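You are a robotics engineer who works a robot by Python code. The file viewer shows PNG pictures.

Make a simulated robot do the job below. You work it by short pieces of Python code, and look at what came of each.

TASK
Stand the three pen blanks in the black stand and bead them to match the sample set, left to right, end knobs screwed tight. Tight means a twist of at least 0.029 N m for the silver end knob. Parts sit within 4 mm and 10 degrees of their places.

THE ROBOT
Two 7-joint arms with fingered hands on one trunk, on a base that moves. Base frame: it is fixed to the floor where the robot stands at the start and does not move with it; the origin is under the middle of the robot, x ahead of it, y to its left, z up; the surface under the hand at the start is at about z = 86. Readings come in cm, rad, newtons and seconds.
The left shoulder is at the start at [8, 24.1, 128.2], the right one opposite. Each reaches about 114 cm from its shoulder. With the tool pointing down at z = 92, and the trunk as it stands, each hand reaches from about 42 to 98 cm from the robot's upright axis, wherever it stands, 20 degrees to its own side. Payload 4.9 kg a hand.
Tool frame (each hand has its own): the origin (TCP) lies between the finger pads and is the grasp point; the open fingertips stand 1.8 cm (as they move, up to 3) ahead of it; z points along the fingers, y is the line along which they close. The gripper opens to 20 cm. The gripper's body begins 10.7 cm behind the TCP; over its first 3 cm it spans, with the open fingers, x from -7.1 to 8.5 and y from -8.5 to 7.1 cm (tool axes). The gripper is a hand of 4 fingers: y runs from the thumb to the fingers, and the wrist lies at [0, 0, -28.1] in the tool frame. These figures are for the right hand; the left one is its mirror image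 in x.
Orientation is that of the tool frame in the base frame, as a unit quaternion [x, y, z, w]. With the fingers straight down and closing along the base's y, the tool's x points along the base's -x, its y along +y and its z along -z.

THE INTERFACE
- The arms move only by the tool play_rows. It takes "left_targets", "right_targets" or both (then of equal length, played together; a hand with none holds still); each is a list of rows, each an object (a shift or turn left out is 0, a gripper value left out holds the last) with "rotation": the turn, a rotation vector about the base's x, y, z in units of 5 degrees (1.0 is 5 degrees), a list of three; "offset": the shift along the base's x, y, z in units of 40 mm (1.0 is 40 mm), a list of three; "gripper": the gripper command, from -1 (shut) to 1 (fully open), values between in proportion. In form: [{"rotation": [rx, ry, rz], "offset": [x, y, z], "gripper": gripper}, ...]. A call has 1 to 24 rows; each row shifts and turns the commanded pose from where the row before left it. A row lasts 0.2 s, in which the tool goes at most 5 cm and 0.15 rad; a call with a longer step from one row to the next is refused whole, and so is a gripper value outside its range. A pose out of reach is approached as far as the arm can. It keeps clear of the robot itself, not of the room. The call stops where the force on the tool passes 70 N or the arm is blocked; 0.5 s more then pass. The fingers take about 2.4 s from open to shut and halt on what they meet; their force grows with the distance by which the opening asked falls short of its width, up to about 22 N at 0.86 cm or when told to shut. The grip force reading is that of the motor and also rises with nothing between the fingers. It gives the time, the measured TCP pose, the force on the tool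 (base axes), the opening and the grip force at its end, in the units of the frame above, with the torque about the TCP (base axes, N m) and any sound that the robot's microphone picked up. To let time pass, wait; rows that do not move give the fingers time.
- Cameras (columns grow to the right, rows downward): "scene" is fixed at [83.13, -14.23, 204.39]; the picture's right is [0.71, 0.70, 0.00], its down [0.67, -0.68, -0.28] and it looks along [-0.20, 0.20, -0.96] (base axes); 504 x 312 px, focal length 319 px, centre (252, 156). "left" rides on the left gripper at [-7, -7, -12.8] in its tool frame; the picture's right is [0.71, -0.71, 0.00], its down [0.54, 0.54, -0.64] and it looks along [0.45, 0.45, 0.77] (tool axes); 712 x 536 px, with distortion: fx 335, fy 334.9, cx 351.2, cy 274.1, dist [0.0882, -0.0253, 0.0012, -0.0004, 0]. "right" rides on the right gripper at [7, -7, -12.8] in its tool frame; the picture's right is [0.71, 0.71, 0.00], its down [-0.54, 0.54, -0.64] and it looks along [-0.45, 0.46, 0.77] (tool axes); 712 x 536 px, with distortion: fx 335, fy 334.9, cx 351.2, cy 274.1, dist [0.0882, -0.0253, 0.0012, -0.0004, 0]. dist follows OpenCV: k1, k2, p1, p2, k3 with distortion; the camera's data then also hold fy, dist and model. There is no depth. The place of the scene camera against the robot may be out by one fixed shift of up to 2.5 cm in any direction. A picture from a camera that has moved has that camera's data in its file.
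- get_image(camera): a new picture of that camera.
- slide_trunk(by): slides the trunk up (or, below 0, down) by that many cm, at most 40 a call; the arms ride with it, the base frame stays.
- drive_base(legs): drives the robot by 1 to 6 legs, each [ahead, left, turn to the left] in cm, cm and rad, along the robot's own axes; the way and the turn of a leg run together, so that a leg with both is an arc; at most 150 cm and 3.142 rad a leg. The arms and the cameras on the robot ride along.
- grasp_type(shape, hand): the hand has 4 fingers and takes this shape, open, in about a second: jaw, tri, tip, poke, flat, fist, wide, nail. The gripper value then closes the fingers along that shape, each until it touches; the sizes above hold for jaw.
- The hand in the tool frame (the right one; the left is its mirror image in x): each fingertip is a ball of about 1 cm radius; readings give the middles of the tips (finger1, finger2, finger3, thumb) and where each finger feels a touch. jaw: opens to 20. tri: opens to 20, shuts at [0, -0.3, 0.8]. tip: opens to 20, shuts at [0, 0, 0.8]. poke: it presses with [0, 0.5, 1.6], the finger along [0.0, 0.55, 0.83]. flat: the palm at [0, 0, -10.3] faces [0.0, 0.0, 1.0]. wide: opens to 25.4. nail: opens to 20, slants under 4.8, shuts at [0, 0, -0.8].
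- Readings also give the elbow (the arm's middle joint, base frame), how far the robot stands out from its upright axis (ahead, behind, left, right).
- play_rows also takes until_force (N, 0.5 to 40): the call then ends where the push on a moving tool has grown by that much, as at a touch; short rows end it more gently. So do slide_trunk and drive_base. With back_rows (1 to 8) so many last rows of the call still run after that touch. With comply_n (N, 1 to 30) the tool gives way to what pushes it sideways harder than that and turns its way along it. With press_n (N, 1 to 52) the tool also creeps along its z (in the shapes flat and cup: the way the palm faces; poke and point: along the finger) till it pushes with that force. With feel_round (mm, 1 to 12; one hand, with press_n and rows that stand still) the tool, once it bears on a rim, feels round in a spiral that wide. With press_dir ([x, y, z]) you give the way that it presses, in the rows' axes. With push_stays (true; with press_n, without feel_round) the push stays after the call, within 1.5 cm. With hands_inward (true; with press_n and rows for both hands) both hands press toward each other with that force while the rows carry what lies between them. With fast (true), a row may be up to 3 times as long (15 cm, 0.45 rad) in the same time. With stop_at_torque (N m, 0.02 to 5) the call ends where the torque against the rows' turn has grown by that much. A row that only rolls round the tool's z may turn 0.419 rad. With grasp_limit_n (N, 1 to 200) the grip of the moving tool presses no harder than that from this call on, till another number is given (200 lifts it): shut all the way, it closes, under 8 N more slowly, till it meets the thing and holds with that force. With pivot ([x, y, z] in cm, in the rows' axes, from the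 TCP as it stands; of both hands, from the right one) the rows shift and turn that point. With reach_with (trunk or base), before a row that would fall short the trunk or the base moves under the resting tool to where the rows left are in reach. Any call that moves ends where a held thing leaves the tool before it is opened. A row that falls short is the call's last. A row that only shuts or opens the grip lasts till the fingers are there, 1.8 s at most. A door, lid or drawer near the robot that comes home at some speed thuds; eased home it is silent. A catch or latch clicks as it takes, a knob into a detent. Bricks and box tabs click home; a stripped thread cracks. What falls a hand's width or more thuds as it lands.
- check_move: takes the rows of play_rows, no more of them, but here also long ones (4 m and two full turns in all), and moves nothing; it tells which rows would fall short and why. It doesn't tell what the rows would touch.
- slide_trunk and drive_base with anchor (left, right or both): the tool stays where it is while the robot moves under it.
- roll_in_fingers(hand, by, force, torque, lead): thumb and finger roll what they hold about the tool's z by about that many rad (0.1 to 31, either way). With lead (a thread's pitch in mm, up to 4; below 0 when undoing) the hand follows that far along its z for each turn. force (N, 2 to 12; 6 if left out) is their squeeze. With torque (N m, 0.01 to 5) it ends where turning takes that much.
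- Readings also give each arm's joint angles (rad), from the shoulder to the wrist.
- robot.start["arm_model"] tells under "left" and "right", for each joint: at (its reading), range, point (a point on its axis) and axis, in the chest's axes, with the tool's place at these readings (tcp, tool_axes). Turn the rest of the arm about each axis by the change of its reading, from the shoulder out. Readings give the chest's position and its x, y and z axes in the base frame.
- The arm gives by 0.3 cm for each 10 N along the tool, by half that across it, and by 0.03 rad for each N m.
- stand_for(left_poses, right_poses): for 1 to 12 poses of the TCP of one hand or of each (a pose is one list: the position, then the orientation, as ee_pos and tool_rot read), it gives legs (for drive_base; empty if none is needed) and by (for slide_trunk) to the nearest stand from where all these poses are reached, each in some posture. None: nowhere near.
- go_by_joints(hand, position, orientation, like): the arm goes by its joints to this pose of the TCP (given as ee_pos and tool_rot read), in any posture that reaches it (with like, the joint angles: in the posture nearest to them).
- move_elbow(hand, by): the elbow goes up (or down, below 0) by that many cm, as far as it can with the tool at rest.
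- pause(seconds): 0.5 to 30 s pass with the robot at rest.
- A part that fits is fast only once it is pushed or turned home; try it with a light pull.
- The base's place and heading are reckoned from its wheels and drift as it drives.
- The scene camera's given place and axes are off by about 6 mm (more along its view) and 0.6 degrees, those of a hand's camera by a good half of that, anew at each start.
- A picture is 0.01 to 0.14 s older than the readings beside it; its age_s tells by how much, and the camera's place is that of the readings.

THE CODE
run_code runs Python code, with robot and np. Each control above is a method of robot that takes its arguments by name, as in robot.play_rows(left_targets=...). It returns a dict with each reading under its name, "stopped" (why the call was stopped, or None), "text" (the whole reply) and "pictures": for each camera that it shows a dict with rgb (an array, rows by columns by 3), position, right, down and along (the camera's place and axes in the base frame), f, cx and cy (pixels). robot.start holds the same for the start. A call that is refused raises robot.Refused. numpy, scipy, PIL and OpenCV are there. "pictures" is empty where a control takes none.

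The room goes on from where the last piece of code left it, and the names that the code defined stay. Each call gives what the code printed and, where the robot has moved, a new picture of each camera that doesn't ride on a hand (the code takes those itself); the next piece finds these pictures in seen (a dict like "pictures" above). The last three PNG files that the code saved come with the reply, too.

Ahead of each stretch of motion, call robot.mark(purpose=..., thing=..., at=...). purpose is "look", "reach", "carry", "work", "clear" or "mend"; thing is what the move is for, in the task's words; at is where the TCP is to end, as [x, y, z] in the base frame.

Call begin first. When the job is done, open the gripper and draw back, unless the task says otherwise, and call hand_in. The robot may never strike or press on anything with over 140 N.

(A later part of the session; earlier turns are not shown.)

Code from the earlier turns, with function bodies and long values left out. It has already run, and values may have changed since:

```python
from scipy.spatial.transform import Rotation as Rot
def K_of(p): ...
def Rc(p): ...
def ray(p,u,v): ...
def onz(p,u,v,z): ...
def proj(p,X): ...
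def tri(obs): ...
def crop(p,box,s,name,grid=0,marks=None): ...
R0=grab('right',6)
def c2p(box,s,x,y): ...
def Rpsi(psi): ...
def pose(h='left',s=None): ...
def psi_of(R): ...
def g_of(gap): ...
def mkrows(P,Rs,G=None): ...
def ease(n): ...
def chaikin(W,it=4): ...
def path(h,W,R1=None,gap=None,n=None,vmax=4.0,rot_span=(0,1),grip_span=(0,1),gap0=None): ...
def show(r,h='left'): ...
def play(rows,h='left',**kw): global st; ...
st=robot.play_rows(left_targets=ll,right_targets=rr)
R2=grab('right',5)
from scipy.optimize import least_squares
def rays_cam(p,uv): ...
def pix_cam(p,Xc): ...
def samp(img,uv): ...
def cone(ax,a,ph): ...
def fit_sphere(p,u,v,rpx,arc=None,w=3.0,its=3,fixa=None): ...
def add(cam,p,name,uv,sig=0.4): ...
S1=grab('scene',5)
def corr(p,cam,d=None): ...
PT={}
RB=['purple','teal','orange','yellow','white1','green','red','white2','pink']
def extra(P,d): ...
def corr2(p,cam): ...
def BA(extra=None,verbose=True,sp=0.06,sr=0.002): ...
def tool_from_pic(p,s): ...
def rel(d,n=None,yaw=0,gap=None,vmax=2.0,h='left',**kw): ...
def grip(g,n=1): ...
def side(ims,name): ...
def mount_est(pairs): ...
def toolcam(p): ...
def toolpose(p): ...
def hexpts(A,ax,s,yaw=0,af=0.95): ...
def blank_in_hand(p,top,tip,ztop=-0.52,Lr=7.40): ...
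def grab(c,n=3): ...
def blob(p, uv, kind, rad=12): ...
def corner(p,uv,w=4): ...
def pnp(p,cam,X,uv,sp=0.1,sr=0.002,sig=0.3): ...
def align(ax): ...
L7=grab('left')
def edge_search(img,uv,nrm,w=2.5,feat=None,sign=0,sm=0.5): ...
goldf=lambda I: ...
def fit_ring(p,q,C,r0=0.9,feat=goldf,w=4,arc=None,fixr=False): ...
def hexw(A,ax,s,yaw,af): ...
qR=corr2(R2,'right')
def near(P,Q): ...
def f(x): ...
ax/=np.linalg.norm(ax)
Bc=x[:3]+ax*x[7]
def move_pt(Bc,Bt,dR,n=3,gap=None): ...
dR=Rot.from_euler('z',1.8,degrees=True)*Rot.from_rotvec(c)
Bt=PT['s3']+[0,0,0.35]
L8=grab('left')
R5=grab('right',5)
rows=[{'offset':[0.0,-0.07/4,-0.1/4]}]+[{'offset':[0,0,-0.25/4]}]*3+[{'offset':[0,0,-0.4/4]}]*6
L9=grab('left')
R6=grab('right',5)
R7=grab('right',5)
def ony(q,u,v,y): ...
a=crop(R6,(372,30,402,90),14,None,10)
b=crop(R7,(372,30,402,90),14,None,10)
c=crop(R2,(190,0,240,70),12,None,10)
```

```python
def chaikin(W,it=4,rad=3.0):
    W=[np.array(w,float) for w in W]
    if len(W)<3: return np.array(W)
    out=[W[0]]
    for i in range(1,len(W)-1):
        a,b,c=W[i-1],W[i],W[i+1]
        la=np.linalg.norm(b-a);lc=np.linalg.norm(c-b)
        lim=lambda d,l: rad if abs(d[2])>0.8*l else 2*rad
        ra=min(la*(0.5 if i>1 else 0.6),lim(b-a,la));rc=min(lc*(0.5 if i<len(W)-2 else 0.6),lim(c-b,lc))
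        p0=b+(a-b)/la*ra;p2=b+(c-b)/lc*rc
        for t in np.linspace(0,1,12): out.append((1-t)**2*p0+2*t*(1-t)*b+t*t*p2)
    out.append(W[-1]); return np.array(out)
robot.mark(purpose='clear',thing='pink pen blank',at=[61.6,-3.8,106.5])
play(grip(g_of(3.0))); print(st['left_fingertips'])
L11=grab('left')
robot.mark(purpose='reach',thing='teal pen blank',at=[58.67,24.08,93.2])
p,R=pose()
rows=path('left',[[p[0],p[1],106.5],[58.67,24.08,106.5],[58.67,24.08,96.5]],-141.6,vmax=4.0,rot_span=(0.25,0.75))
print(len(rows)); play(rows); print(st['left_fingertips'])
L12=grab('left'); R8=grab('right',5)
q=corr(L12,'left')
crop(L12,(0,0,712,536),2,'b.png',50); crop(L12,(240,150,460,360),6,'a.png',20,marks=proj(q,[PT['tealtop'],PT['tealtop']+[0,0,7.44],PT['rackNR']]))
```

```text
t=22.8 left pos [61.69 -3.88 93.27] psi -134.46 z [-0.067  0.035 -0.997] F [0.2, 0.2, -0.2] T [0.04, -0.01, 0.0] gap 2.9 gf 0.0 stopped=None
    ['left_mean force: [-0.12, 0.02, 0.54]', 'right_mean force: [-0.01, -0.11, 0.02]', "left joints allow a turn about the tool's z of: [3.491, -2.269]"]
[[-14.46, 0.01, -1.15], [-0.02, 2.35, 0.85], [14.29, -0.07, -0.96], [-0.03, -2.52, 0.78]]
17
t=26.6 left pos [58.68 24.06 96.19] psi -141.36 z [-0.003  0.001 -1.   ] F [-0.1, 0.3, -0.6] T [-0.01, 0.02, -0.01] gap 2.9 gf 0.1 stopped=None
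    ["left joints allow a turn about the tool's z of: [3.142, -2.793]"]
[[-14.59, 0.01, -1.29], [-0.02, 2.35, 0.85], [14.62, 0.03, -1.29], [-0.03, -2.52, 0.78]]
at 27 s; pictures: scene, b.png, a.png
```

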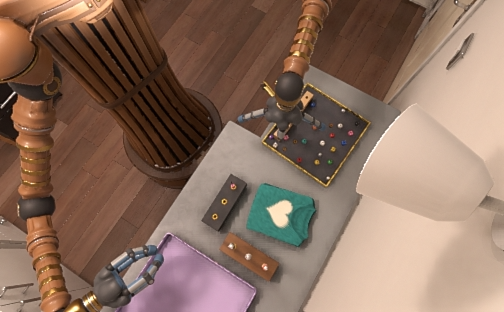

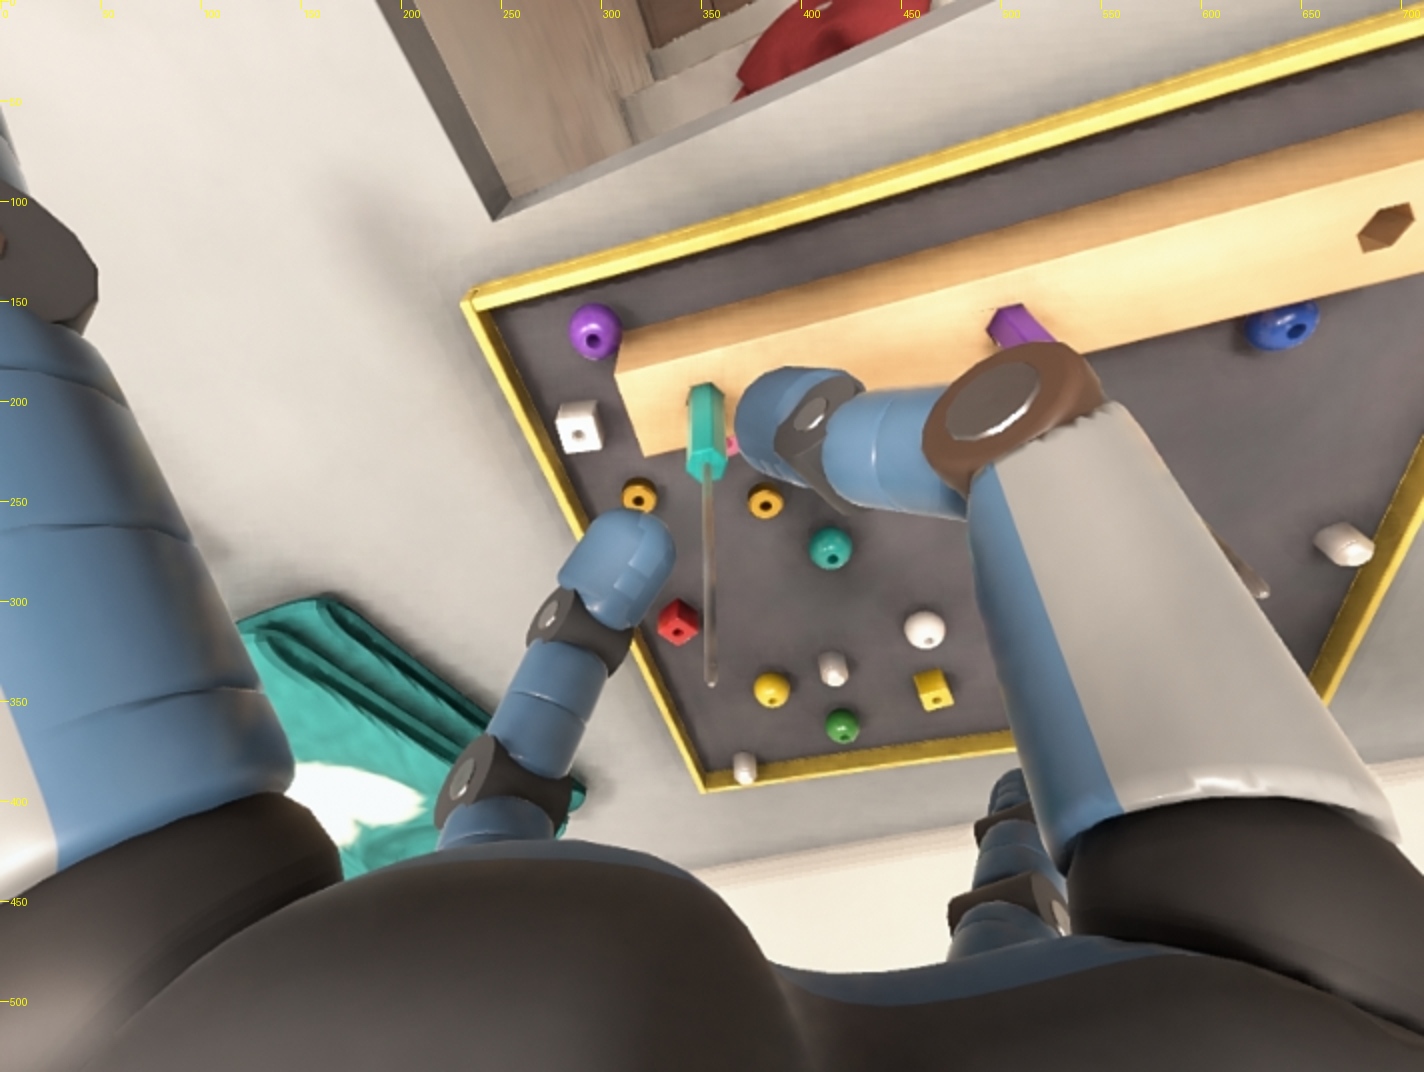

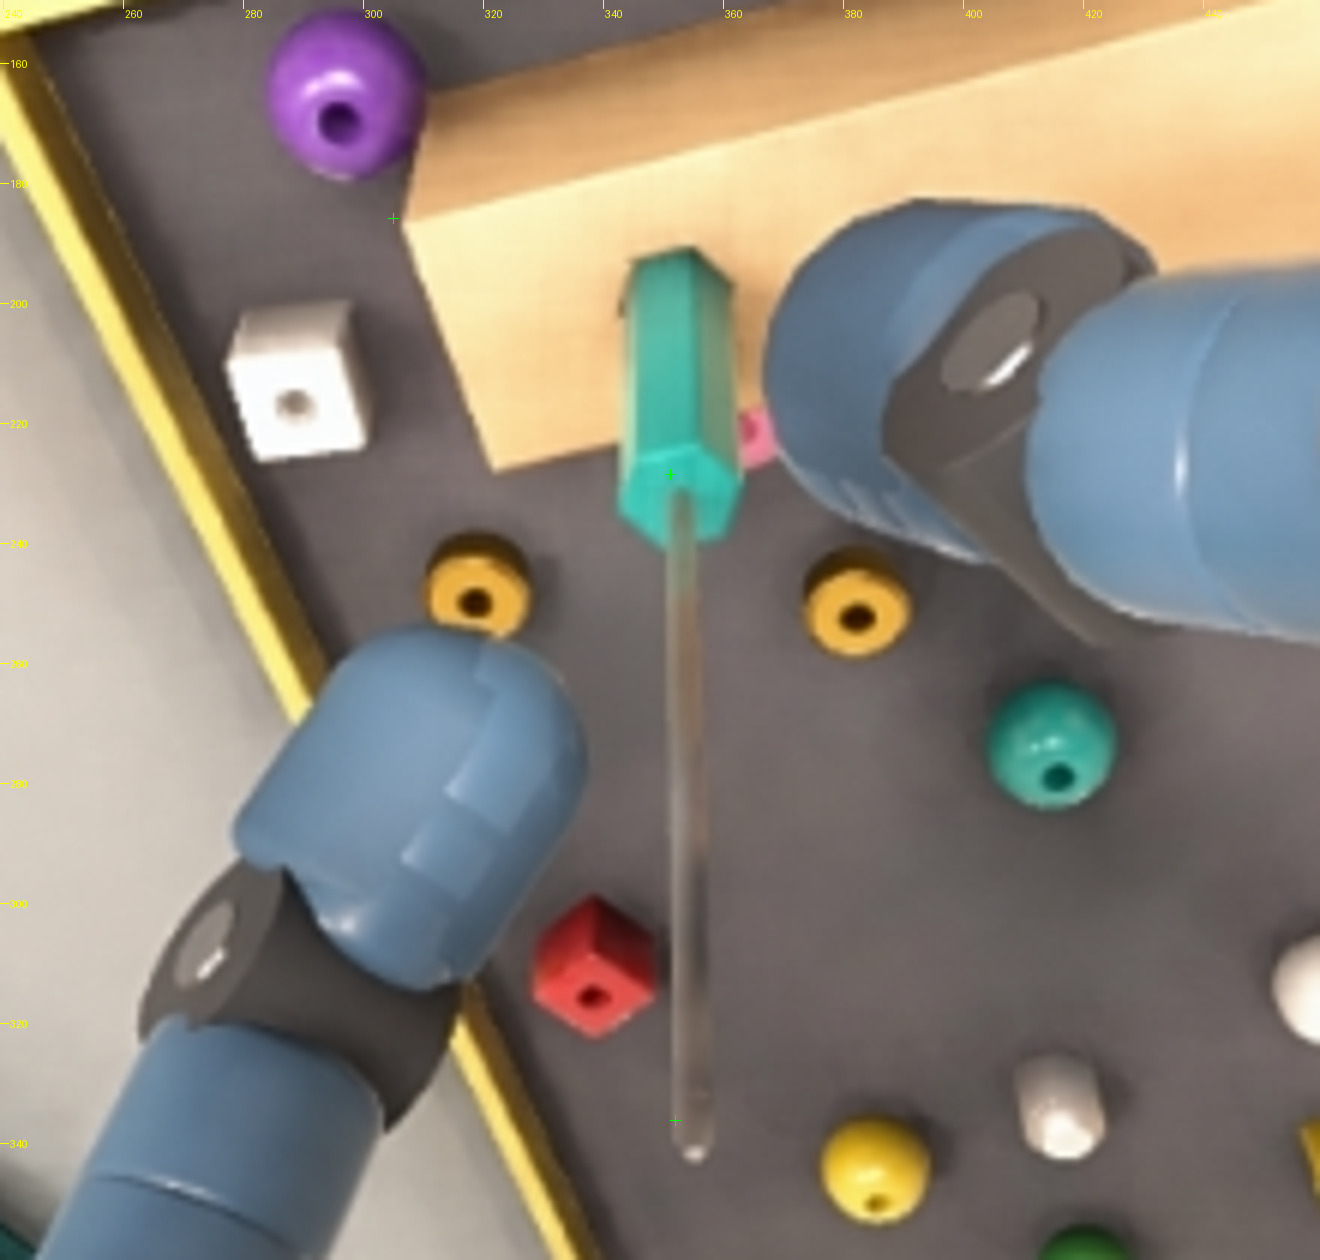

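```python
b=(240,150)
for k,xy in {'tealtop':(682,494),'rackNR':(403,228),'purple':(346,95),'teal':(1052,745),'yellow':(875,1168),'knobA':(1060,1106),'gold2':(857,603),'rcube':(594,966),'wcube':(298,381)}.items(): add('left',L12,k,c2p(b,6,*xy),0.4)
for k,uv in {'white1':(462,314.6),'ycube':(466,344.3),'green':(420.7,362.5),'knobC':(372,384),'knobB':(671.7,271.7)}.items(): add('left',L12,k,uv,0.6)
BA(extra,verbose=['tealtop','purpletop','purple','wcube','gold2','teal'])
qt=toolcam(L12); ztop=96.19-93.47
At=onz(qt,353.2,231.8,ztop); print('in tool',At)
p,R=pose(); d=R.apply([At[0],At[1]+0.1,0]); print(d)
play(rel([d[0],d[1],-3.1],n=4))
play(grip(-1,1),grasp_limit_n=10); print(st['left_fingertips'])
L13=grab('left')
robot.mark(purpose='carry',thing='teal pen blank',at=[63.0,-9.85,93.3])
play(rel([0,0,5.0],n=6)); print(st['left_fingertips'])
L14=grab('left')
side([crop(L13,(290,180,410,430),5,None,20),crop(L14,(290,180,410,430),5,None,20)],'a.png')
```

```text
pic left [ 46.23  39.74 118.35] [ 0.021 -0.044 -0.002] [-0.007  0.002 -0.013]
 pic right [ 60.34 -15.29 132.68] [ 0.006 -0.024  0.002] [ 0.007 -0.001 -0.017]
 pic left [ 56.25  39.63 130.43] [-0.002  0.009 -0.003] [-0.045  0.007  0.019]
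 pic right [ 61.26 -51.52  97.68] [-0.01   0.003  0.004] [ 0.002 -0.016  0.026]
 pic left [ 46.24  42.93 109.42] [0.005 0.056 0.021] [-0.007 -0.011  0.08 ]
 pic left [ 52.55  -4.49 110.62] [0.022 0.037 0.003] [-0.     0.002 -0.041]
 pic left [ 48.83  25.08 109.15] [-0.044 -0.03  -0.03 ] [-0.002 -0.03  -0.032]
left [ 0.007 -0.018  0.219] [-0.068  0.19   0.103] +- [0.062 0.133 0.124] [0.137 0.112 0.104]
right [-0.386 -0.175 -0.168] [-0.057  0.151  0.084] +- [0.154 0.191 0.17 ] [0.125 0.146 0.127]
scene [-0.733 -0.218  0.004] [ 0.271 -0.254 -0.173] +- [0.86  0.845 0.427] [0.402 0.406 0.154]
rms 0.4672326165852762
purple [57.298 20.658 87.223] [0.076 0.076 0.168] [(-0.2, -0.1), (-0.2, 0.1), (-0.2, 0.0), (0.3, 0.0)]
teal [67.566 28.427 87.228] [0.089 0.075 0.168] [(0.4, -0.3), (-0.2, 0.1), (0.1, -0.1), (0.1, 0.5), (0.1, 0.1), (-0.5, 0.0)]
gold2 [65.102 25.88  86.82 ] [0.091 0.073 0.177] [(0.0, 0.1), (-0.2, -0.1), (0.3, -0.1), (-0.1, 0.1)]
wcube [60.714 19.283 87.205] [0.079 0.075 0.167] [(0.2, -0.1), (-0.1, 0.1), (-0.0, -0.0), (0.0, 0.1)]
tealtop [58.763 24.121 93.542] [0.084 0.068 0.167] [(-0.1, 2.0), (0.3, 0.5), (0.3, 0.0), (-0.1, -0.3)]
purpletop [57.48  33.047 93.565] [0.111 0.092 0.228] [(0.2, 0.2), (-0.1, -0.2)]
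in tool [0.302 0.039 2.72 ]
[ 0.322  0.08  -0.001]
t=27.8 left pos [58.95 24.14 93.18] psi -141.35 z [-0.001  0.002 -1.   ] F [-0.4, 0.5, 0.4] T [0.01, 0.02, -0.01] gap 2.9 gf 0.1 stopped=None
    ["left joints allow a turn about the tool's z of: [3.142, -2.967]"]
t=29.5 left pos [58.95 24.12 93.18] psi -141.35 z [-0.001  0.002 -1.   ] F [-0.4, 0.4, -0.1] T [0.02, 0.02, -0.03] gap 0.58 gf 10.0 stopped=None
    ['left_mean force: [-0.03, 0.04, 0.07]', 'left_touch: [-, [-0.02, 0.35, 0.8], -, [-0.01, -0.64, 0.87]]', 'right_mean force: [-0.02, 0.05, -0.03]', "left joints allow a turn about the tool's z of: [3.142, -2.967]"]
[[-13.14, 0.02, -0.22], [0.02, 1.04, 0.8], [13.27, -0.03, -0.33], [0.06, -1.3, 0.84]]
t=31.2 left pos [58.89 24.18 98.1 ] psi -141.35 z [-0.001  0.002 -1.   ] F [0.1, 0.8, 0.2] T [-0.02, -0.04, -0.01] gap 0.59 gf 10.1 stopped=None
    ['left_touch: [-, [-0.02, 0.42, 0.87], -, [0.02, -0.62, 0.85]]', "left joints allow a turn about the tool's z of: [3.142, -2.793]"]
[[-11.55, 0.03, 0.63], [-0.03, 1.16, 0.83], [11.53, 0.06, 0.66], [0.06, -1.3, 0.84]]
at 31 s; pictures: scene, a.png
```

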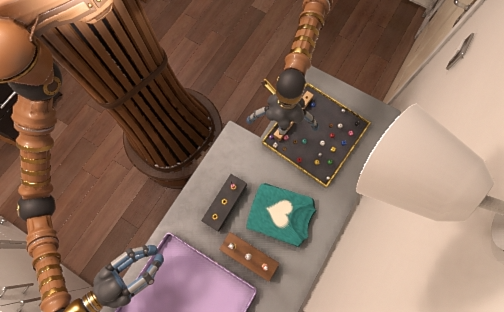

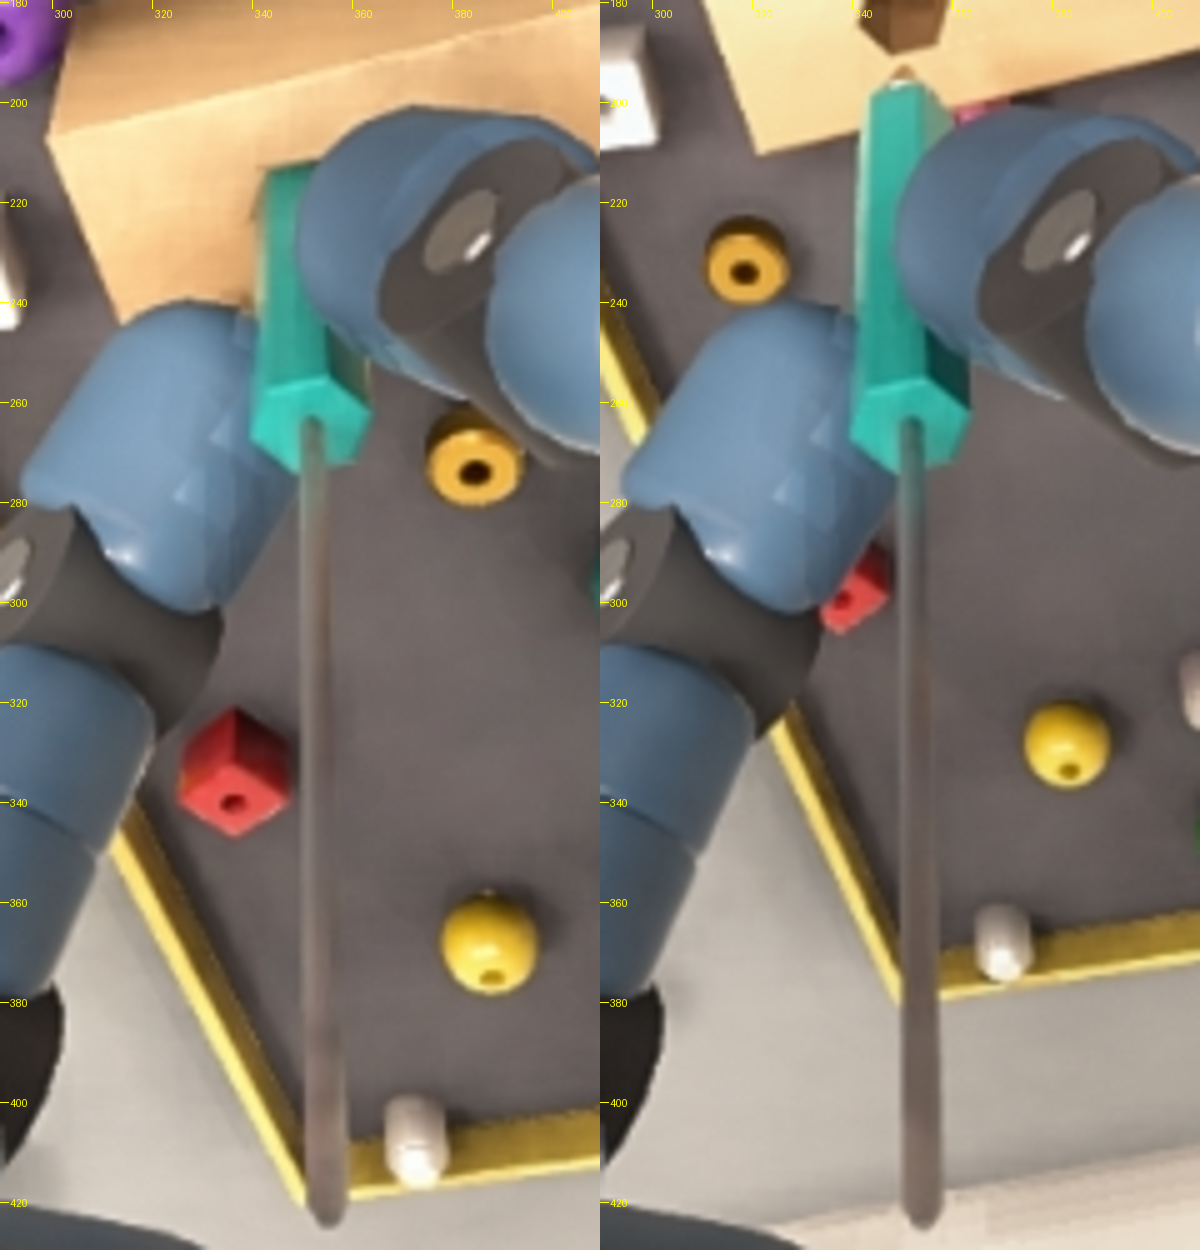

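```python
A,ax=blank_in_hand(L14,c2p((290,180),5,911-600,428),c2p((290,180),5,923-600,1212),ztop=-0.42); print(A,np.degrees(ax[:2]))
Rt=Rpsi(-135.9)*align(ax)
tgt=np.array([*PT['s2'][:2],PT['s2'][2]+1.7])-Rt.apply(A+ax*5.96); print(tgt)
p,R=pose()
rows=path('left',[[p[0]+1,p[1]-3,109],[tgt[0],tgt[1],109.5],tgt],Rt,vmax=4.4)
print(len(rows)); play(rows); print(st['left_fingertips'])
L15=grab('left'); R9=grab('right',5)
crop(L15,(0,0,712,536),2,'b.png',50)
a=crop(L15,(325,178,375,280),12,None,10); c=crop(L15,(335,390,375,430),8,None,10); b=crop(R9,(355,20,400,125),12,None,10); side([a,b,c],'a.png')
```

```text
[ 0.109 -0.017 -0.42 ] [-0.879 -0.46 ]
[62.969 -9.936 97.473]
17
t=35.0 left pos [62.99 -9.91 97.45] psi -135.95 z [ 0.016  0.004 -1.   ] F [-0.5, 0.5, 0.5] T [0.0, -0.02, -0.01] gap 0.59 gf 10.2 stopped=None
    ['left_touch: [-, [-0.05, 0.46, 0.8], -, [0.04, -0.62, 0.83]]', "left joints allow a turn about the tool's z of: [3.491, -2.443]"]
[[-11.55, 0.03, 0.63], [-0.03, 1.16, 0.83], [11.53, 0.06, 0.66], [0.06, -1.3, 0.84]]
at 35 s; pictures: scene, b.png, a.png
```

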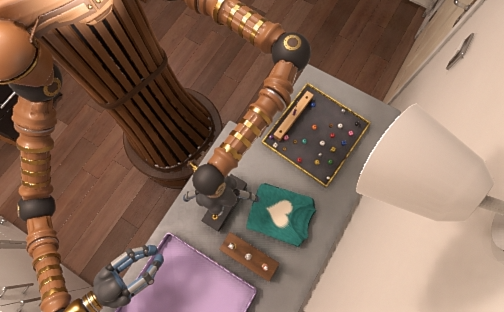

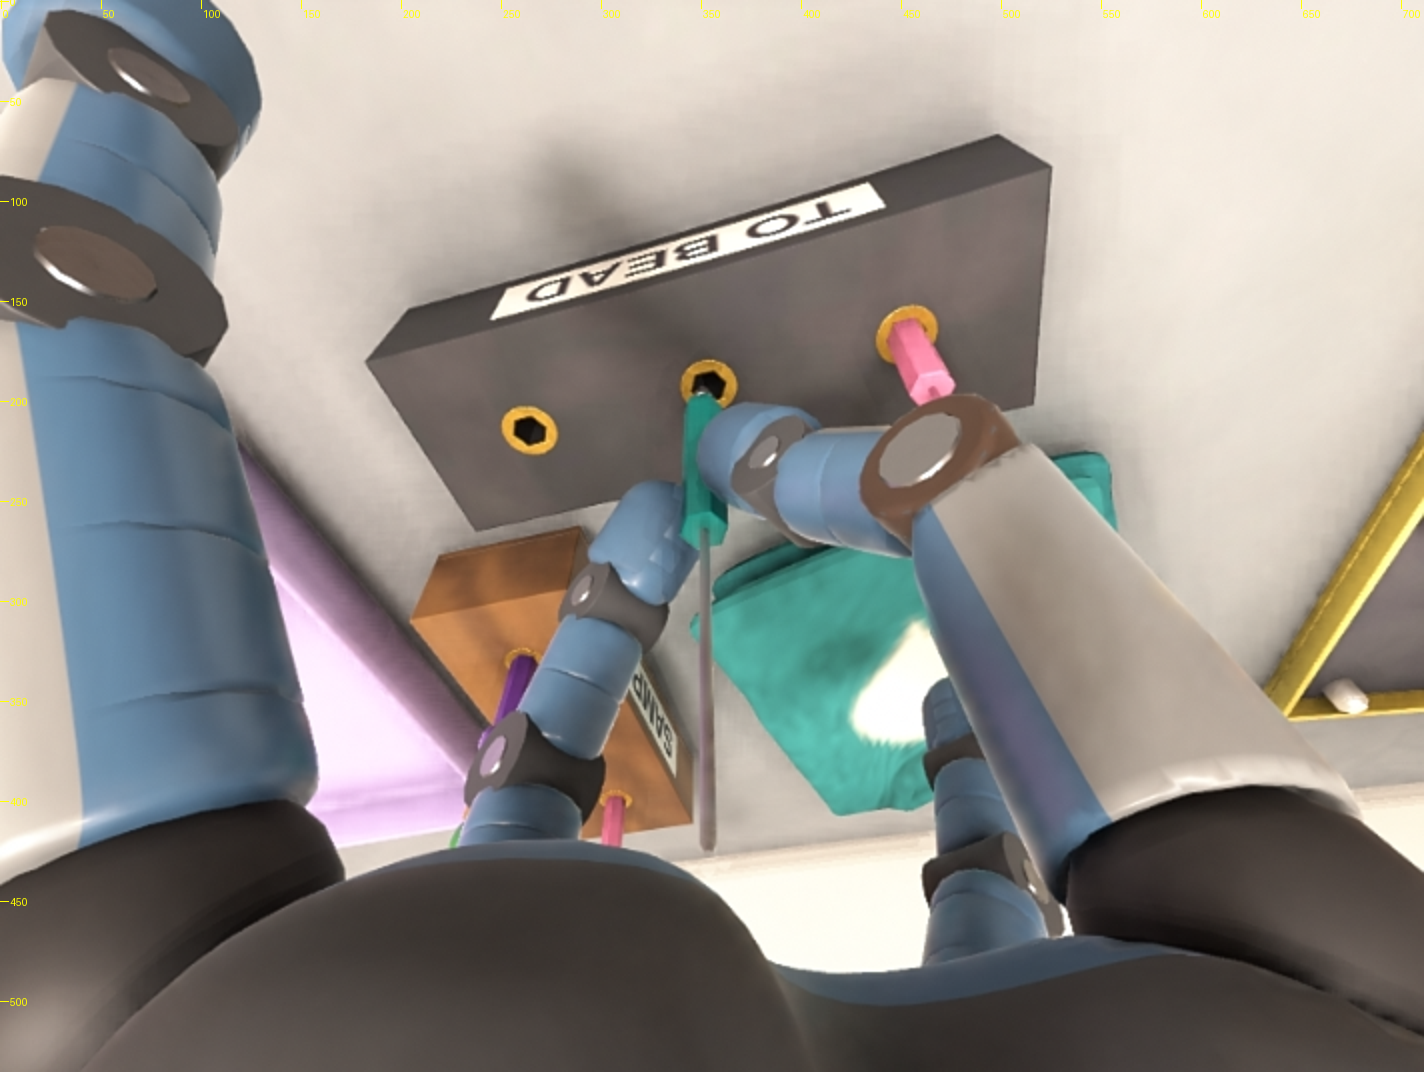

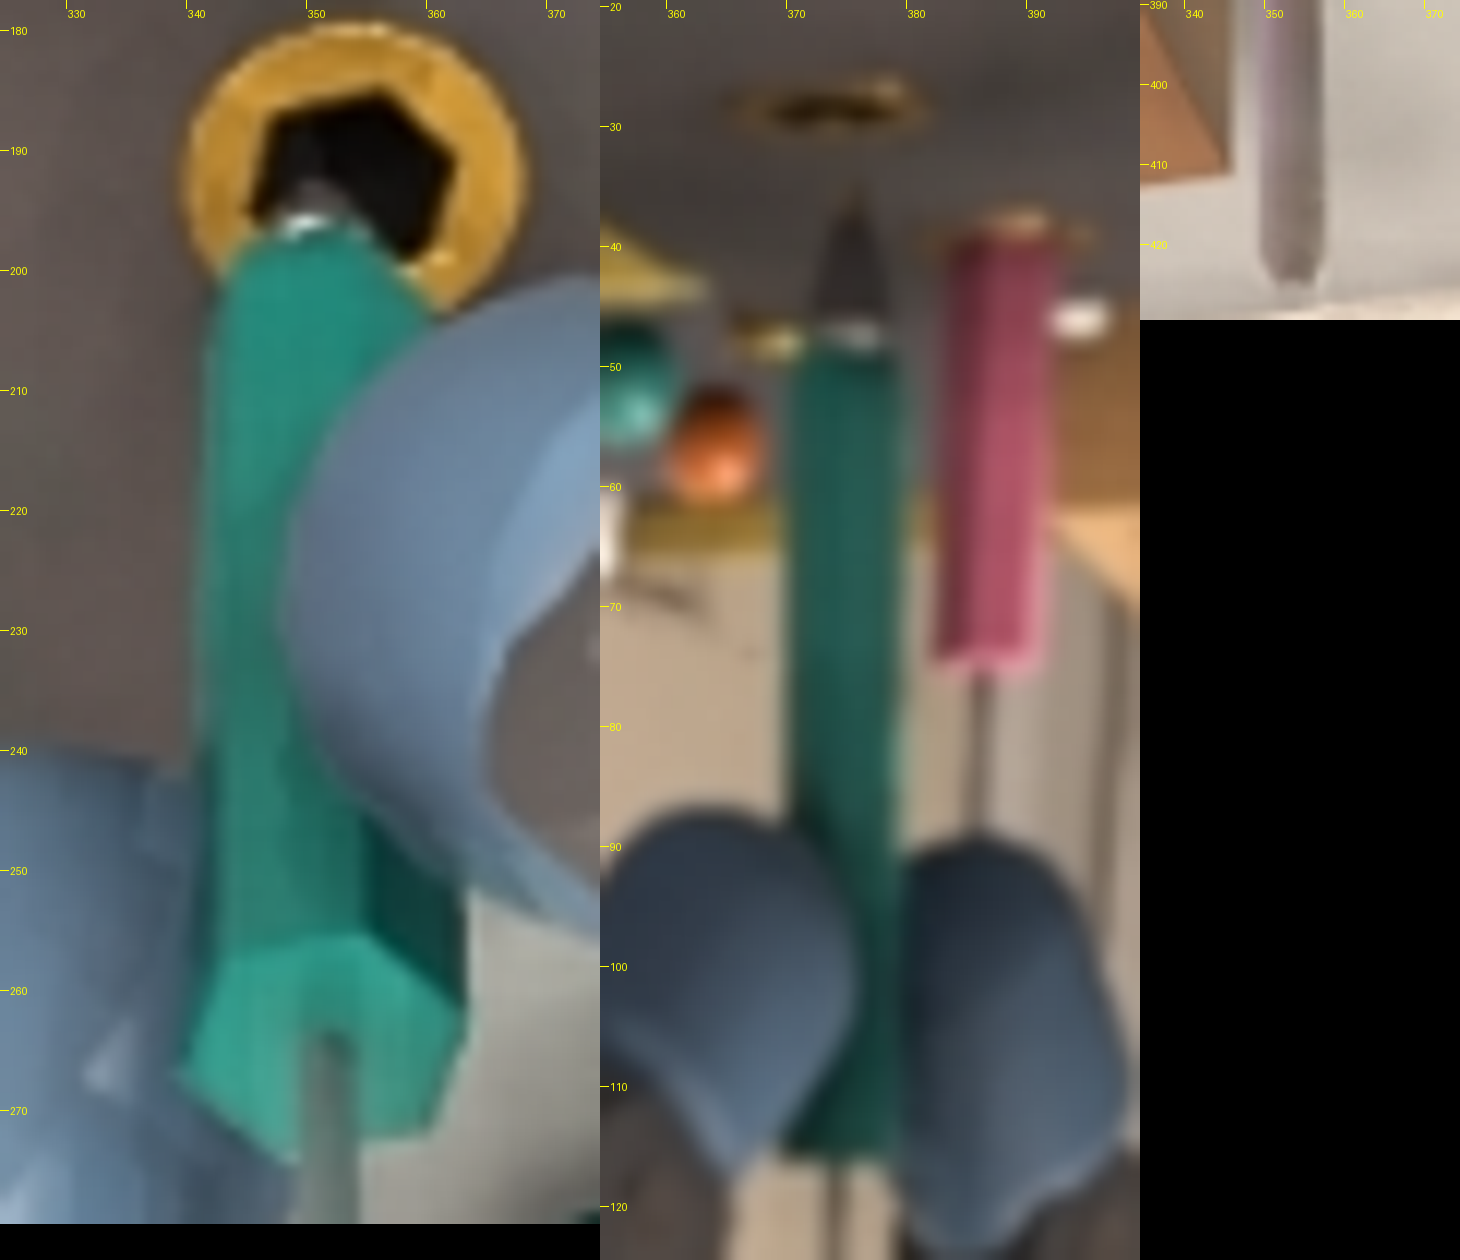

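```python
def rings_obs(p,keys=('s1','s2','s3'),q=None):
    q=q or corr(p,'left'); out={}
    for k in keys:
        uv=proj(q,PT[k])
        if not(20<uv[0]<690 and 20<uv[1]<420): continue
        try: o=fit_ring(p,q,PT[k],r0=0.905,fixr=True,w=5)
        except Exception as e: continue
        if o[3]<0.2 and o[4]>=30: out[k]=o[0]
    return out
ro=rings_obs(L15); print(ro)
for k,uv in ro.items(): add('left',L15,k,uv,0.15)
for k,uv in {'cNL':(525.5,83.5),'cNR':(182.5,180),'cFL':(517,202),'cFR':(238.5,265.3),'cNLb':(499,67)}.items():
    c=corner(L15,uv,3); print(k,c); add('left',L15,k,c,0.35)
for k,uv in {'cNL':(393.3,121.3),'cNLb':(382.5,106.5),'cFR':(146,297.3)}.items():
    c=corner(L7,uv,3); print(k,c); add('left',L7,k,c,0.35)
for k,uv in {'cFR':(271.3,33),'cFL':(425.5,139),'cNL':(467,81.7)}.items():
    c=corner(R0,uv,3); print(k,c); add('right',R0,k,uv,0.4)
add('scene',S1,'cNR',c2p((195,165),12,74,665),0.5)
def extra(P,d):
    o=[(P[k][2]-P['teal'][2])/0.03 for k in RB if k!='teal']
    o+=[(P['rackFL'][2]-P['rackNR'][2])/.02,(P['rackNL'][2]-P['rackNR'][2])/.02,(P['pinktop'][2]-P['tealtop'][2])/.03,(P['s1'][2]-P['s2'][2])/.01,(P['s3'][2]-P['s2'][2])/.01]
    o+=[(P[k][2]-P['s2'][2]+.03)/.03 for k in('cNL','cNR','cFL','cFR')]
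    return o
BA(extra,verbose=['s1','s2','s3','cNL','cNR','cFL','cFR','cNLb'])
qL=corr2(L15,'left'); qR=corr2(R2,'right')
def fit_blank(qL,top,botv,tip,rb,rt,x0):
    def f(x):
        A=x[:3];ax=np.r_[x[3:5],-1];ax/=np.linalg.norm(ax)
        return np.r_[near(proj(qL,hexw(A,ax,0,x[5],1.0)),top)/.4,near(proj(qL,hexw(A,ax,x[6],x[5],1.0)),botv)/.5,(proj(qL,A-ax*x[7])-tip)/[.4,1],
          (proj(qR,A+ax*x[6])-rb)/[.3,.8],(proj(qR,A)-rt)/[.5,.5],(x[7]-7.42)/.05,(x[6]-5.96)/.05]
    s=least_squares(f,[*x0,0,0,np.radians(104),5.96,7.42]); x=s.x
    ax=np.r_[x[3:5],-1];ax/=np.linalg.norm(ax); print(x,np.degrees(x[3:6]),np.abs(s.fun).max()); return x,ax,x[:3]+ax*x[6]
bx=(325,178)
x,ax,Bc=fit_blank(qL,[np.array(c2p(bx,12,*xy)) for xy in [(220,965),(362,933),(468,1020),(427,1133),(295,1160),(180,1075)]],[np.array(c2p(bx,12,*xy)) for xy in [(235,250),(340,222)]],[353.5,421],[375.1,48.7],[374.0,116.2],[63,-9.9,97.9])
print(Bc,PT['s2'])
```

```text
{'s1': array([264.401, 215.071]), 's2': array([353.897, 192.862]), 's3': array([452.809, 167.514])}
cNL [525.789  83.026]
cNR [181.765 180.386]
cFL [516.491 201.731]
cFR [237.551 265.55 ]
cNLb [498.787  66.443]
cNL [393.048 121.04 ]
cNLb [382.396 105.996]
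cFR [146.  297.3]
cFR [270.358  32.743]
cFL [426.31  139.129]
cNL [467.235  81.593]
 pic left [ 46.23  39.74 118.35] [ 0.027 -0.047 -0.003] [-0.011 -0.008 -0.01 ]
 pic right [ 60.34 -15.29 132.68] [-0.004 -0.011  0.001] [ 0.027  0.011 -0.01 ]
 pic left [ 56.25  39.63 130.43] [-0.008  0.004 -0.003] [-0.046  0.027  0.021]
 pic right [ 61.26 -51.52  97.68] [0.005 0.003 0.005] [-0.005 -0.021  0.007]
 pic left [ 46.24  42.93 109.42] [0.007 0.056 0.029] [-0.027 -0.024  0.078]
 pic left [ 52.55  -4.49 110.62] [ 0.081  0.093 -0.024] [ 0.019 -0.037  0.014]
 pic left [ 48.83  25.08 109.15] [-0.03  -0.018 -0.021] [ 0.006 -0.044 -0.014]
 pic left [ 52.81  -9.88 110.15] [-0.066 -0.045  0.002] [-0.02   0.142 -0.075]
left [-0.012  0.026  0.189] [-0.023  0.238  0.067] +- [0.061 0.126 0.117] [0.132 0.11  0.095]
right [-0.433 -0.118 -0.057] [-0.054  0.244  0.056] +- [0.144 0.181 0.15 ] [0.121 0.143 0.126]
scene [-0.616 -0.259  0.125] [ 0.268 -0.287 -0.258] +- [0.855 0.842 0.394] [0.402 0.404 0.151]
rms 0.4623625462223186
s1 [ 64.601 -15.762  90.323] [0.096 0.106 0.129] [(0.0, -0.0), (0.1, -0.0), (-0.0, -0.0), (0.0, 0.1), (-0.0, -0.0)]
s2 [63.074 -9.761 90.323] [0.089 0.092 0.129] [(-0.1, 0.0), (0.0, -0.0), (0.0, -0.1), (0.0, -0.0), (-0.0, 0.1)]
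s3 [61.55  -3.766 90.322] [0.083 0.084 0.13 ] [(-0.1, 0.0), (0.0, -0.1), (0.0, 0.1), (-0.0, -0.1), (0.0, -0.0)]
cNL [57.261 -0.94  90.287] [0.08  0.083 0.132] [(0.1, -0.1), (-0.1, 0.2), (0.1, -0.1)]
cNR [ 62.155 -20.286  90.296] [0.103 0.122 0.133] [(0.0, -0.0), (-0.2, 0.5)]
cFL [63.99   0.745 90.296] [0.086 0.089 0.133] [(-0.1, -0.1), (0.2, 0.3)]
cFR [ 68.89  -18.555  90.297] [0.108 0.117 0.132] [(0.0, -0.5), (-0.0, 0.2), (-0.1, 0.1)]
cNLb [57.23  -0.998 86.264] [0.086 0.091 0.2  ] [(0.0, 0.0), (-0.0, -0.0)]
[62.745 -9.97  97.992  0.028  0.     1.822  5.943  7.387] [  1.602   0.024 104.396] 1.5421824979212793
[62.911 -9.968 92.051] [63.074 -9.761 90.323]
at 35 s; pictures: none, as the robot has not moved
```

```python
Bc2=Bc+[-0.04,0,0]
c=np.cross(ax,[0,0,-1.]); dR=Rot.from_rotvec(c*0.5)
rows=move_pt(Bc2,PT['s2']+[0,0,0.6],dR,n=3)+[{'offset':[0,0,-0.25/4]}]*4+[{'offset':[0,0,-0.4/4]}]*6
play(rows,until_force=5)
print(st['left_fingertips'])
L16=grab('left'); R10=grab('right',5)
a=crop(L16,(315,190,385,290),10,None,10); b=crop(R10,(352,20,402,130),9,None,10); side([a,b],'a.png')
```

```text
t=38.4 left pos [63.18 -9.83 93.19] psi -135.95 z [ 0.002  0.005 -1.   ] F [-2.1, 0.3, 3.7] T [0.01, 0.05, 0.06] gap 0.51 gf 9.9 stopped=stopped in row 13 (left hand): the force on the tool changed by as much as was asked; the commanded pose now lies on the row's line, as far along as the tool got
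    ['left_touch: [-, [-0.04, 0.48, 0.78], -, [0.0, -0.61, 0.74]]', "left joints allow a turn about the tool's z of: [3.491, -2.443]", "stopped in row 13 (left hand): the force on the tool changed by as much as was asked; the commanded pose now lies on the row's line, as far along as the tool got"]
[[-11.55, 0.03, 0.63], [-0.03, 1.16, 0.83], [11.53, 0.06, 0.66], [0.07, -1.17, 0.79]]
at 38 s; pictures: scene, a.png
```

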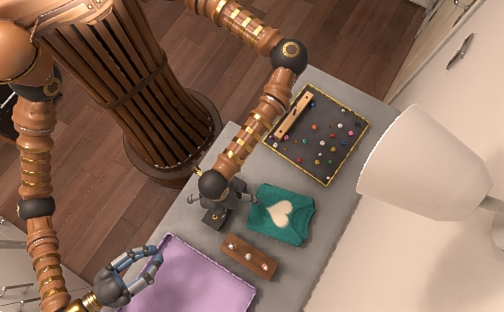

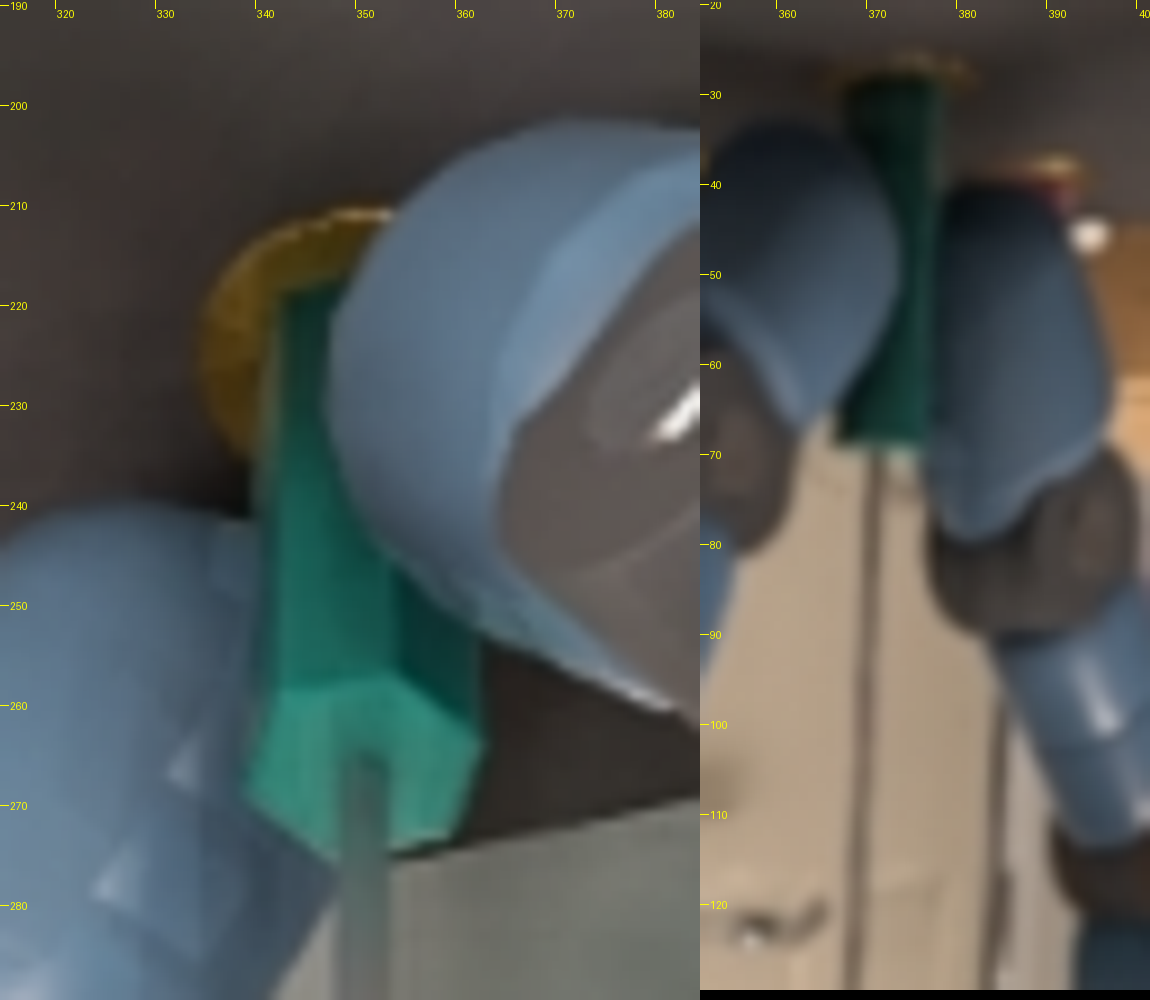

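```python
print(ony(qR,371.3,69.4,PT['s2'][1]),ony(qR,386.5,75.2,PT['s3'][1]))
robot.mark(purpose='clear',thing='teal pen blank',at=[63.2,-9.8,106.5])
play(grip(g_of(3.0)))
L17=grab('left')
robot.mark(purpose='reach',thing='purple pen blank',at=[57.55,33.05,93.2])
p,R=pose()
rows=path('left',[[p[0],p[1],106.5],[57.55,33.05,106.5],[57.55,33.05,96.5]],-141.6,vmax=4.4,rot_span=(0.25,0.75))
print(len(rows)); play(rows); print(st['left_fingertips'])
L18=grab('left'); R11=grab('right',5)
q=corr(L18,'left')
crop(L18,(0,0,712,536),2,'b.png',50); crop(L18,(240,150,460,360),6,'a.png',20,marks=proj(q,[PT['purpletop'],PT['purpletop']+[0,0,7.44]]))
crop(R11,(340,10,410,160),8,'c.png',10)
```

```text
[63.204 -9.761 93.699] [61.576 -3.766 93.742]
t=41.0 left pos [63.2  -9.82 93.21] psi -135.80 z [ 0.002  0.005 -1.   ] F [0.4, -0.4, 0.4] T [-0.01, 0.02, -0.02] gap 2.94 gf 0.1 stopped=None
    ['left_mean force: [-0.78, 0.25, 0.5]', 'right_mean force: [0.14, -0.02, 0.11]', "left joints allow a turn about the tool's z of: [3.491, -2.443]"]
20
t=45.5 left pos [57.67 33.08 96.34] psi -141.83 z [-0.002 -0.001 -1.   ] F [-0.2, 0.7, 0.8] T [-0.02, -0.01, 0.02] gap 2.94 gf 0.2 stopped=None
    ["left joints allow a turn about the tool's z of: [2.967, -2.967]"]
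[[-14.5, -0.01, -1.21], [0.02, 2.48, 0.82], [14.58, 0.07, -1.26], [0.06, -2.46, 0.83]]
at 45 s; pictures: scene, b.png, a.png, c.png
```

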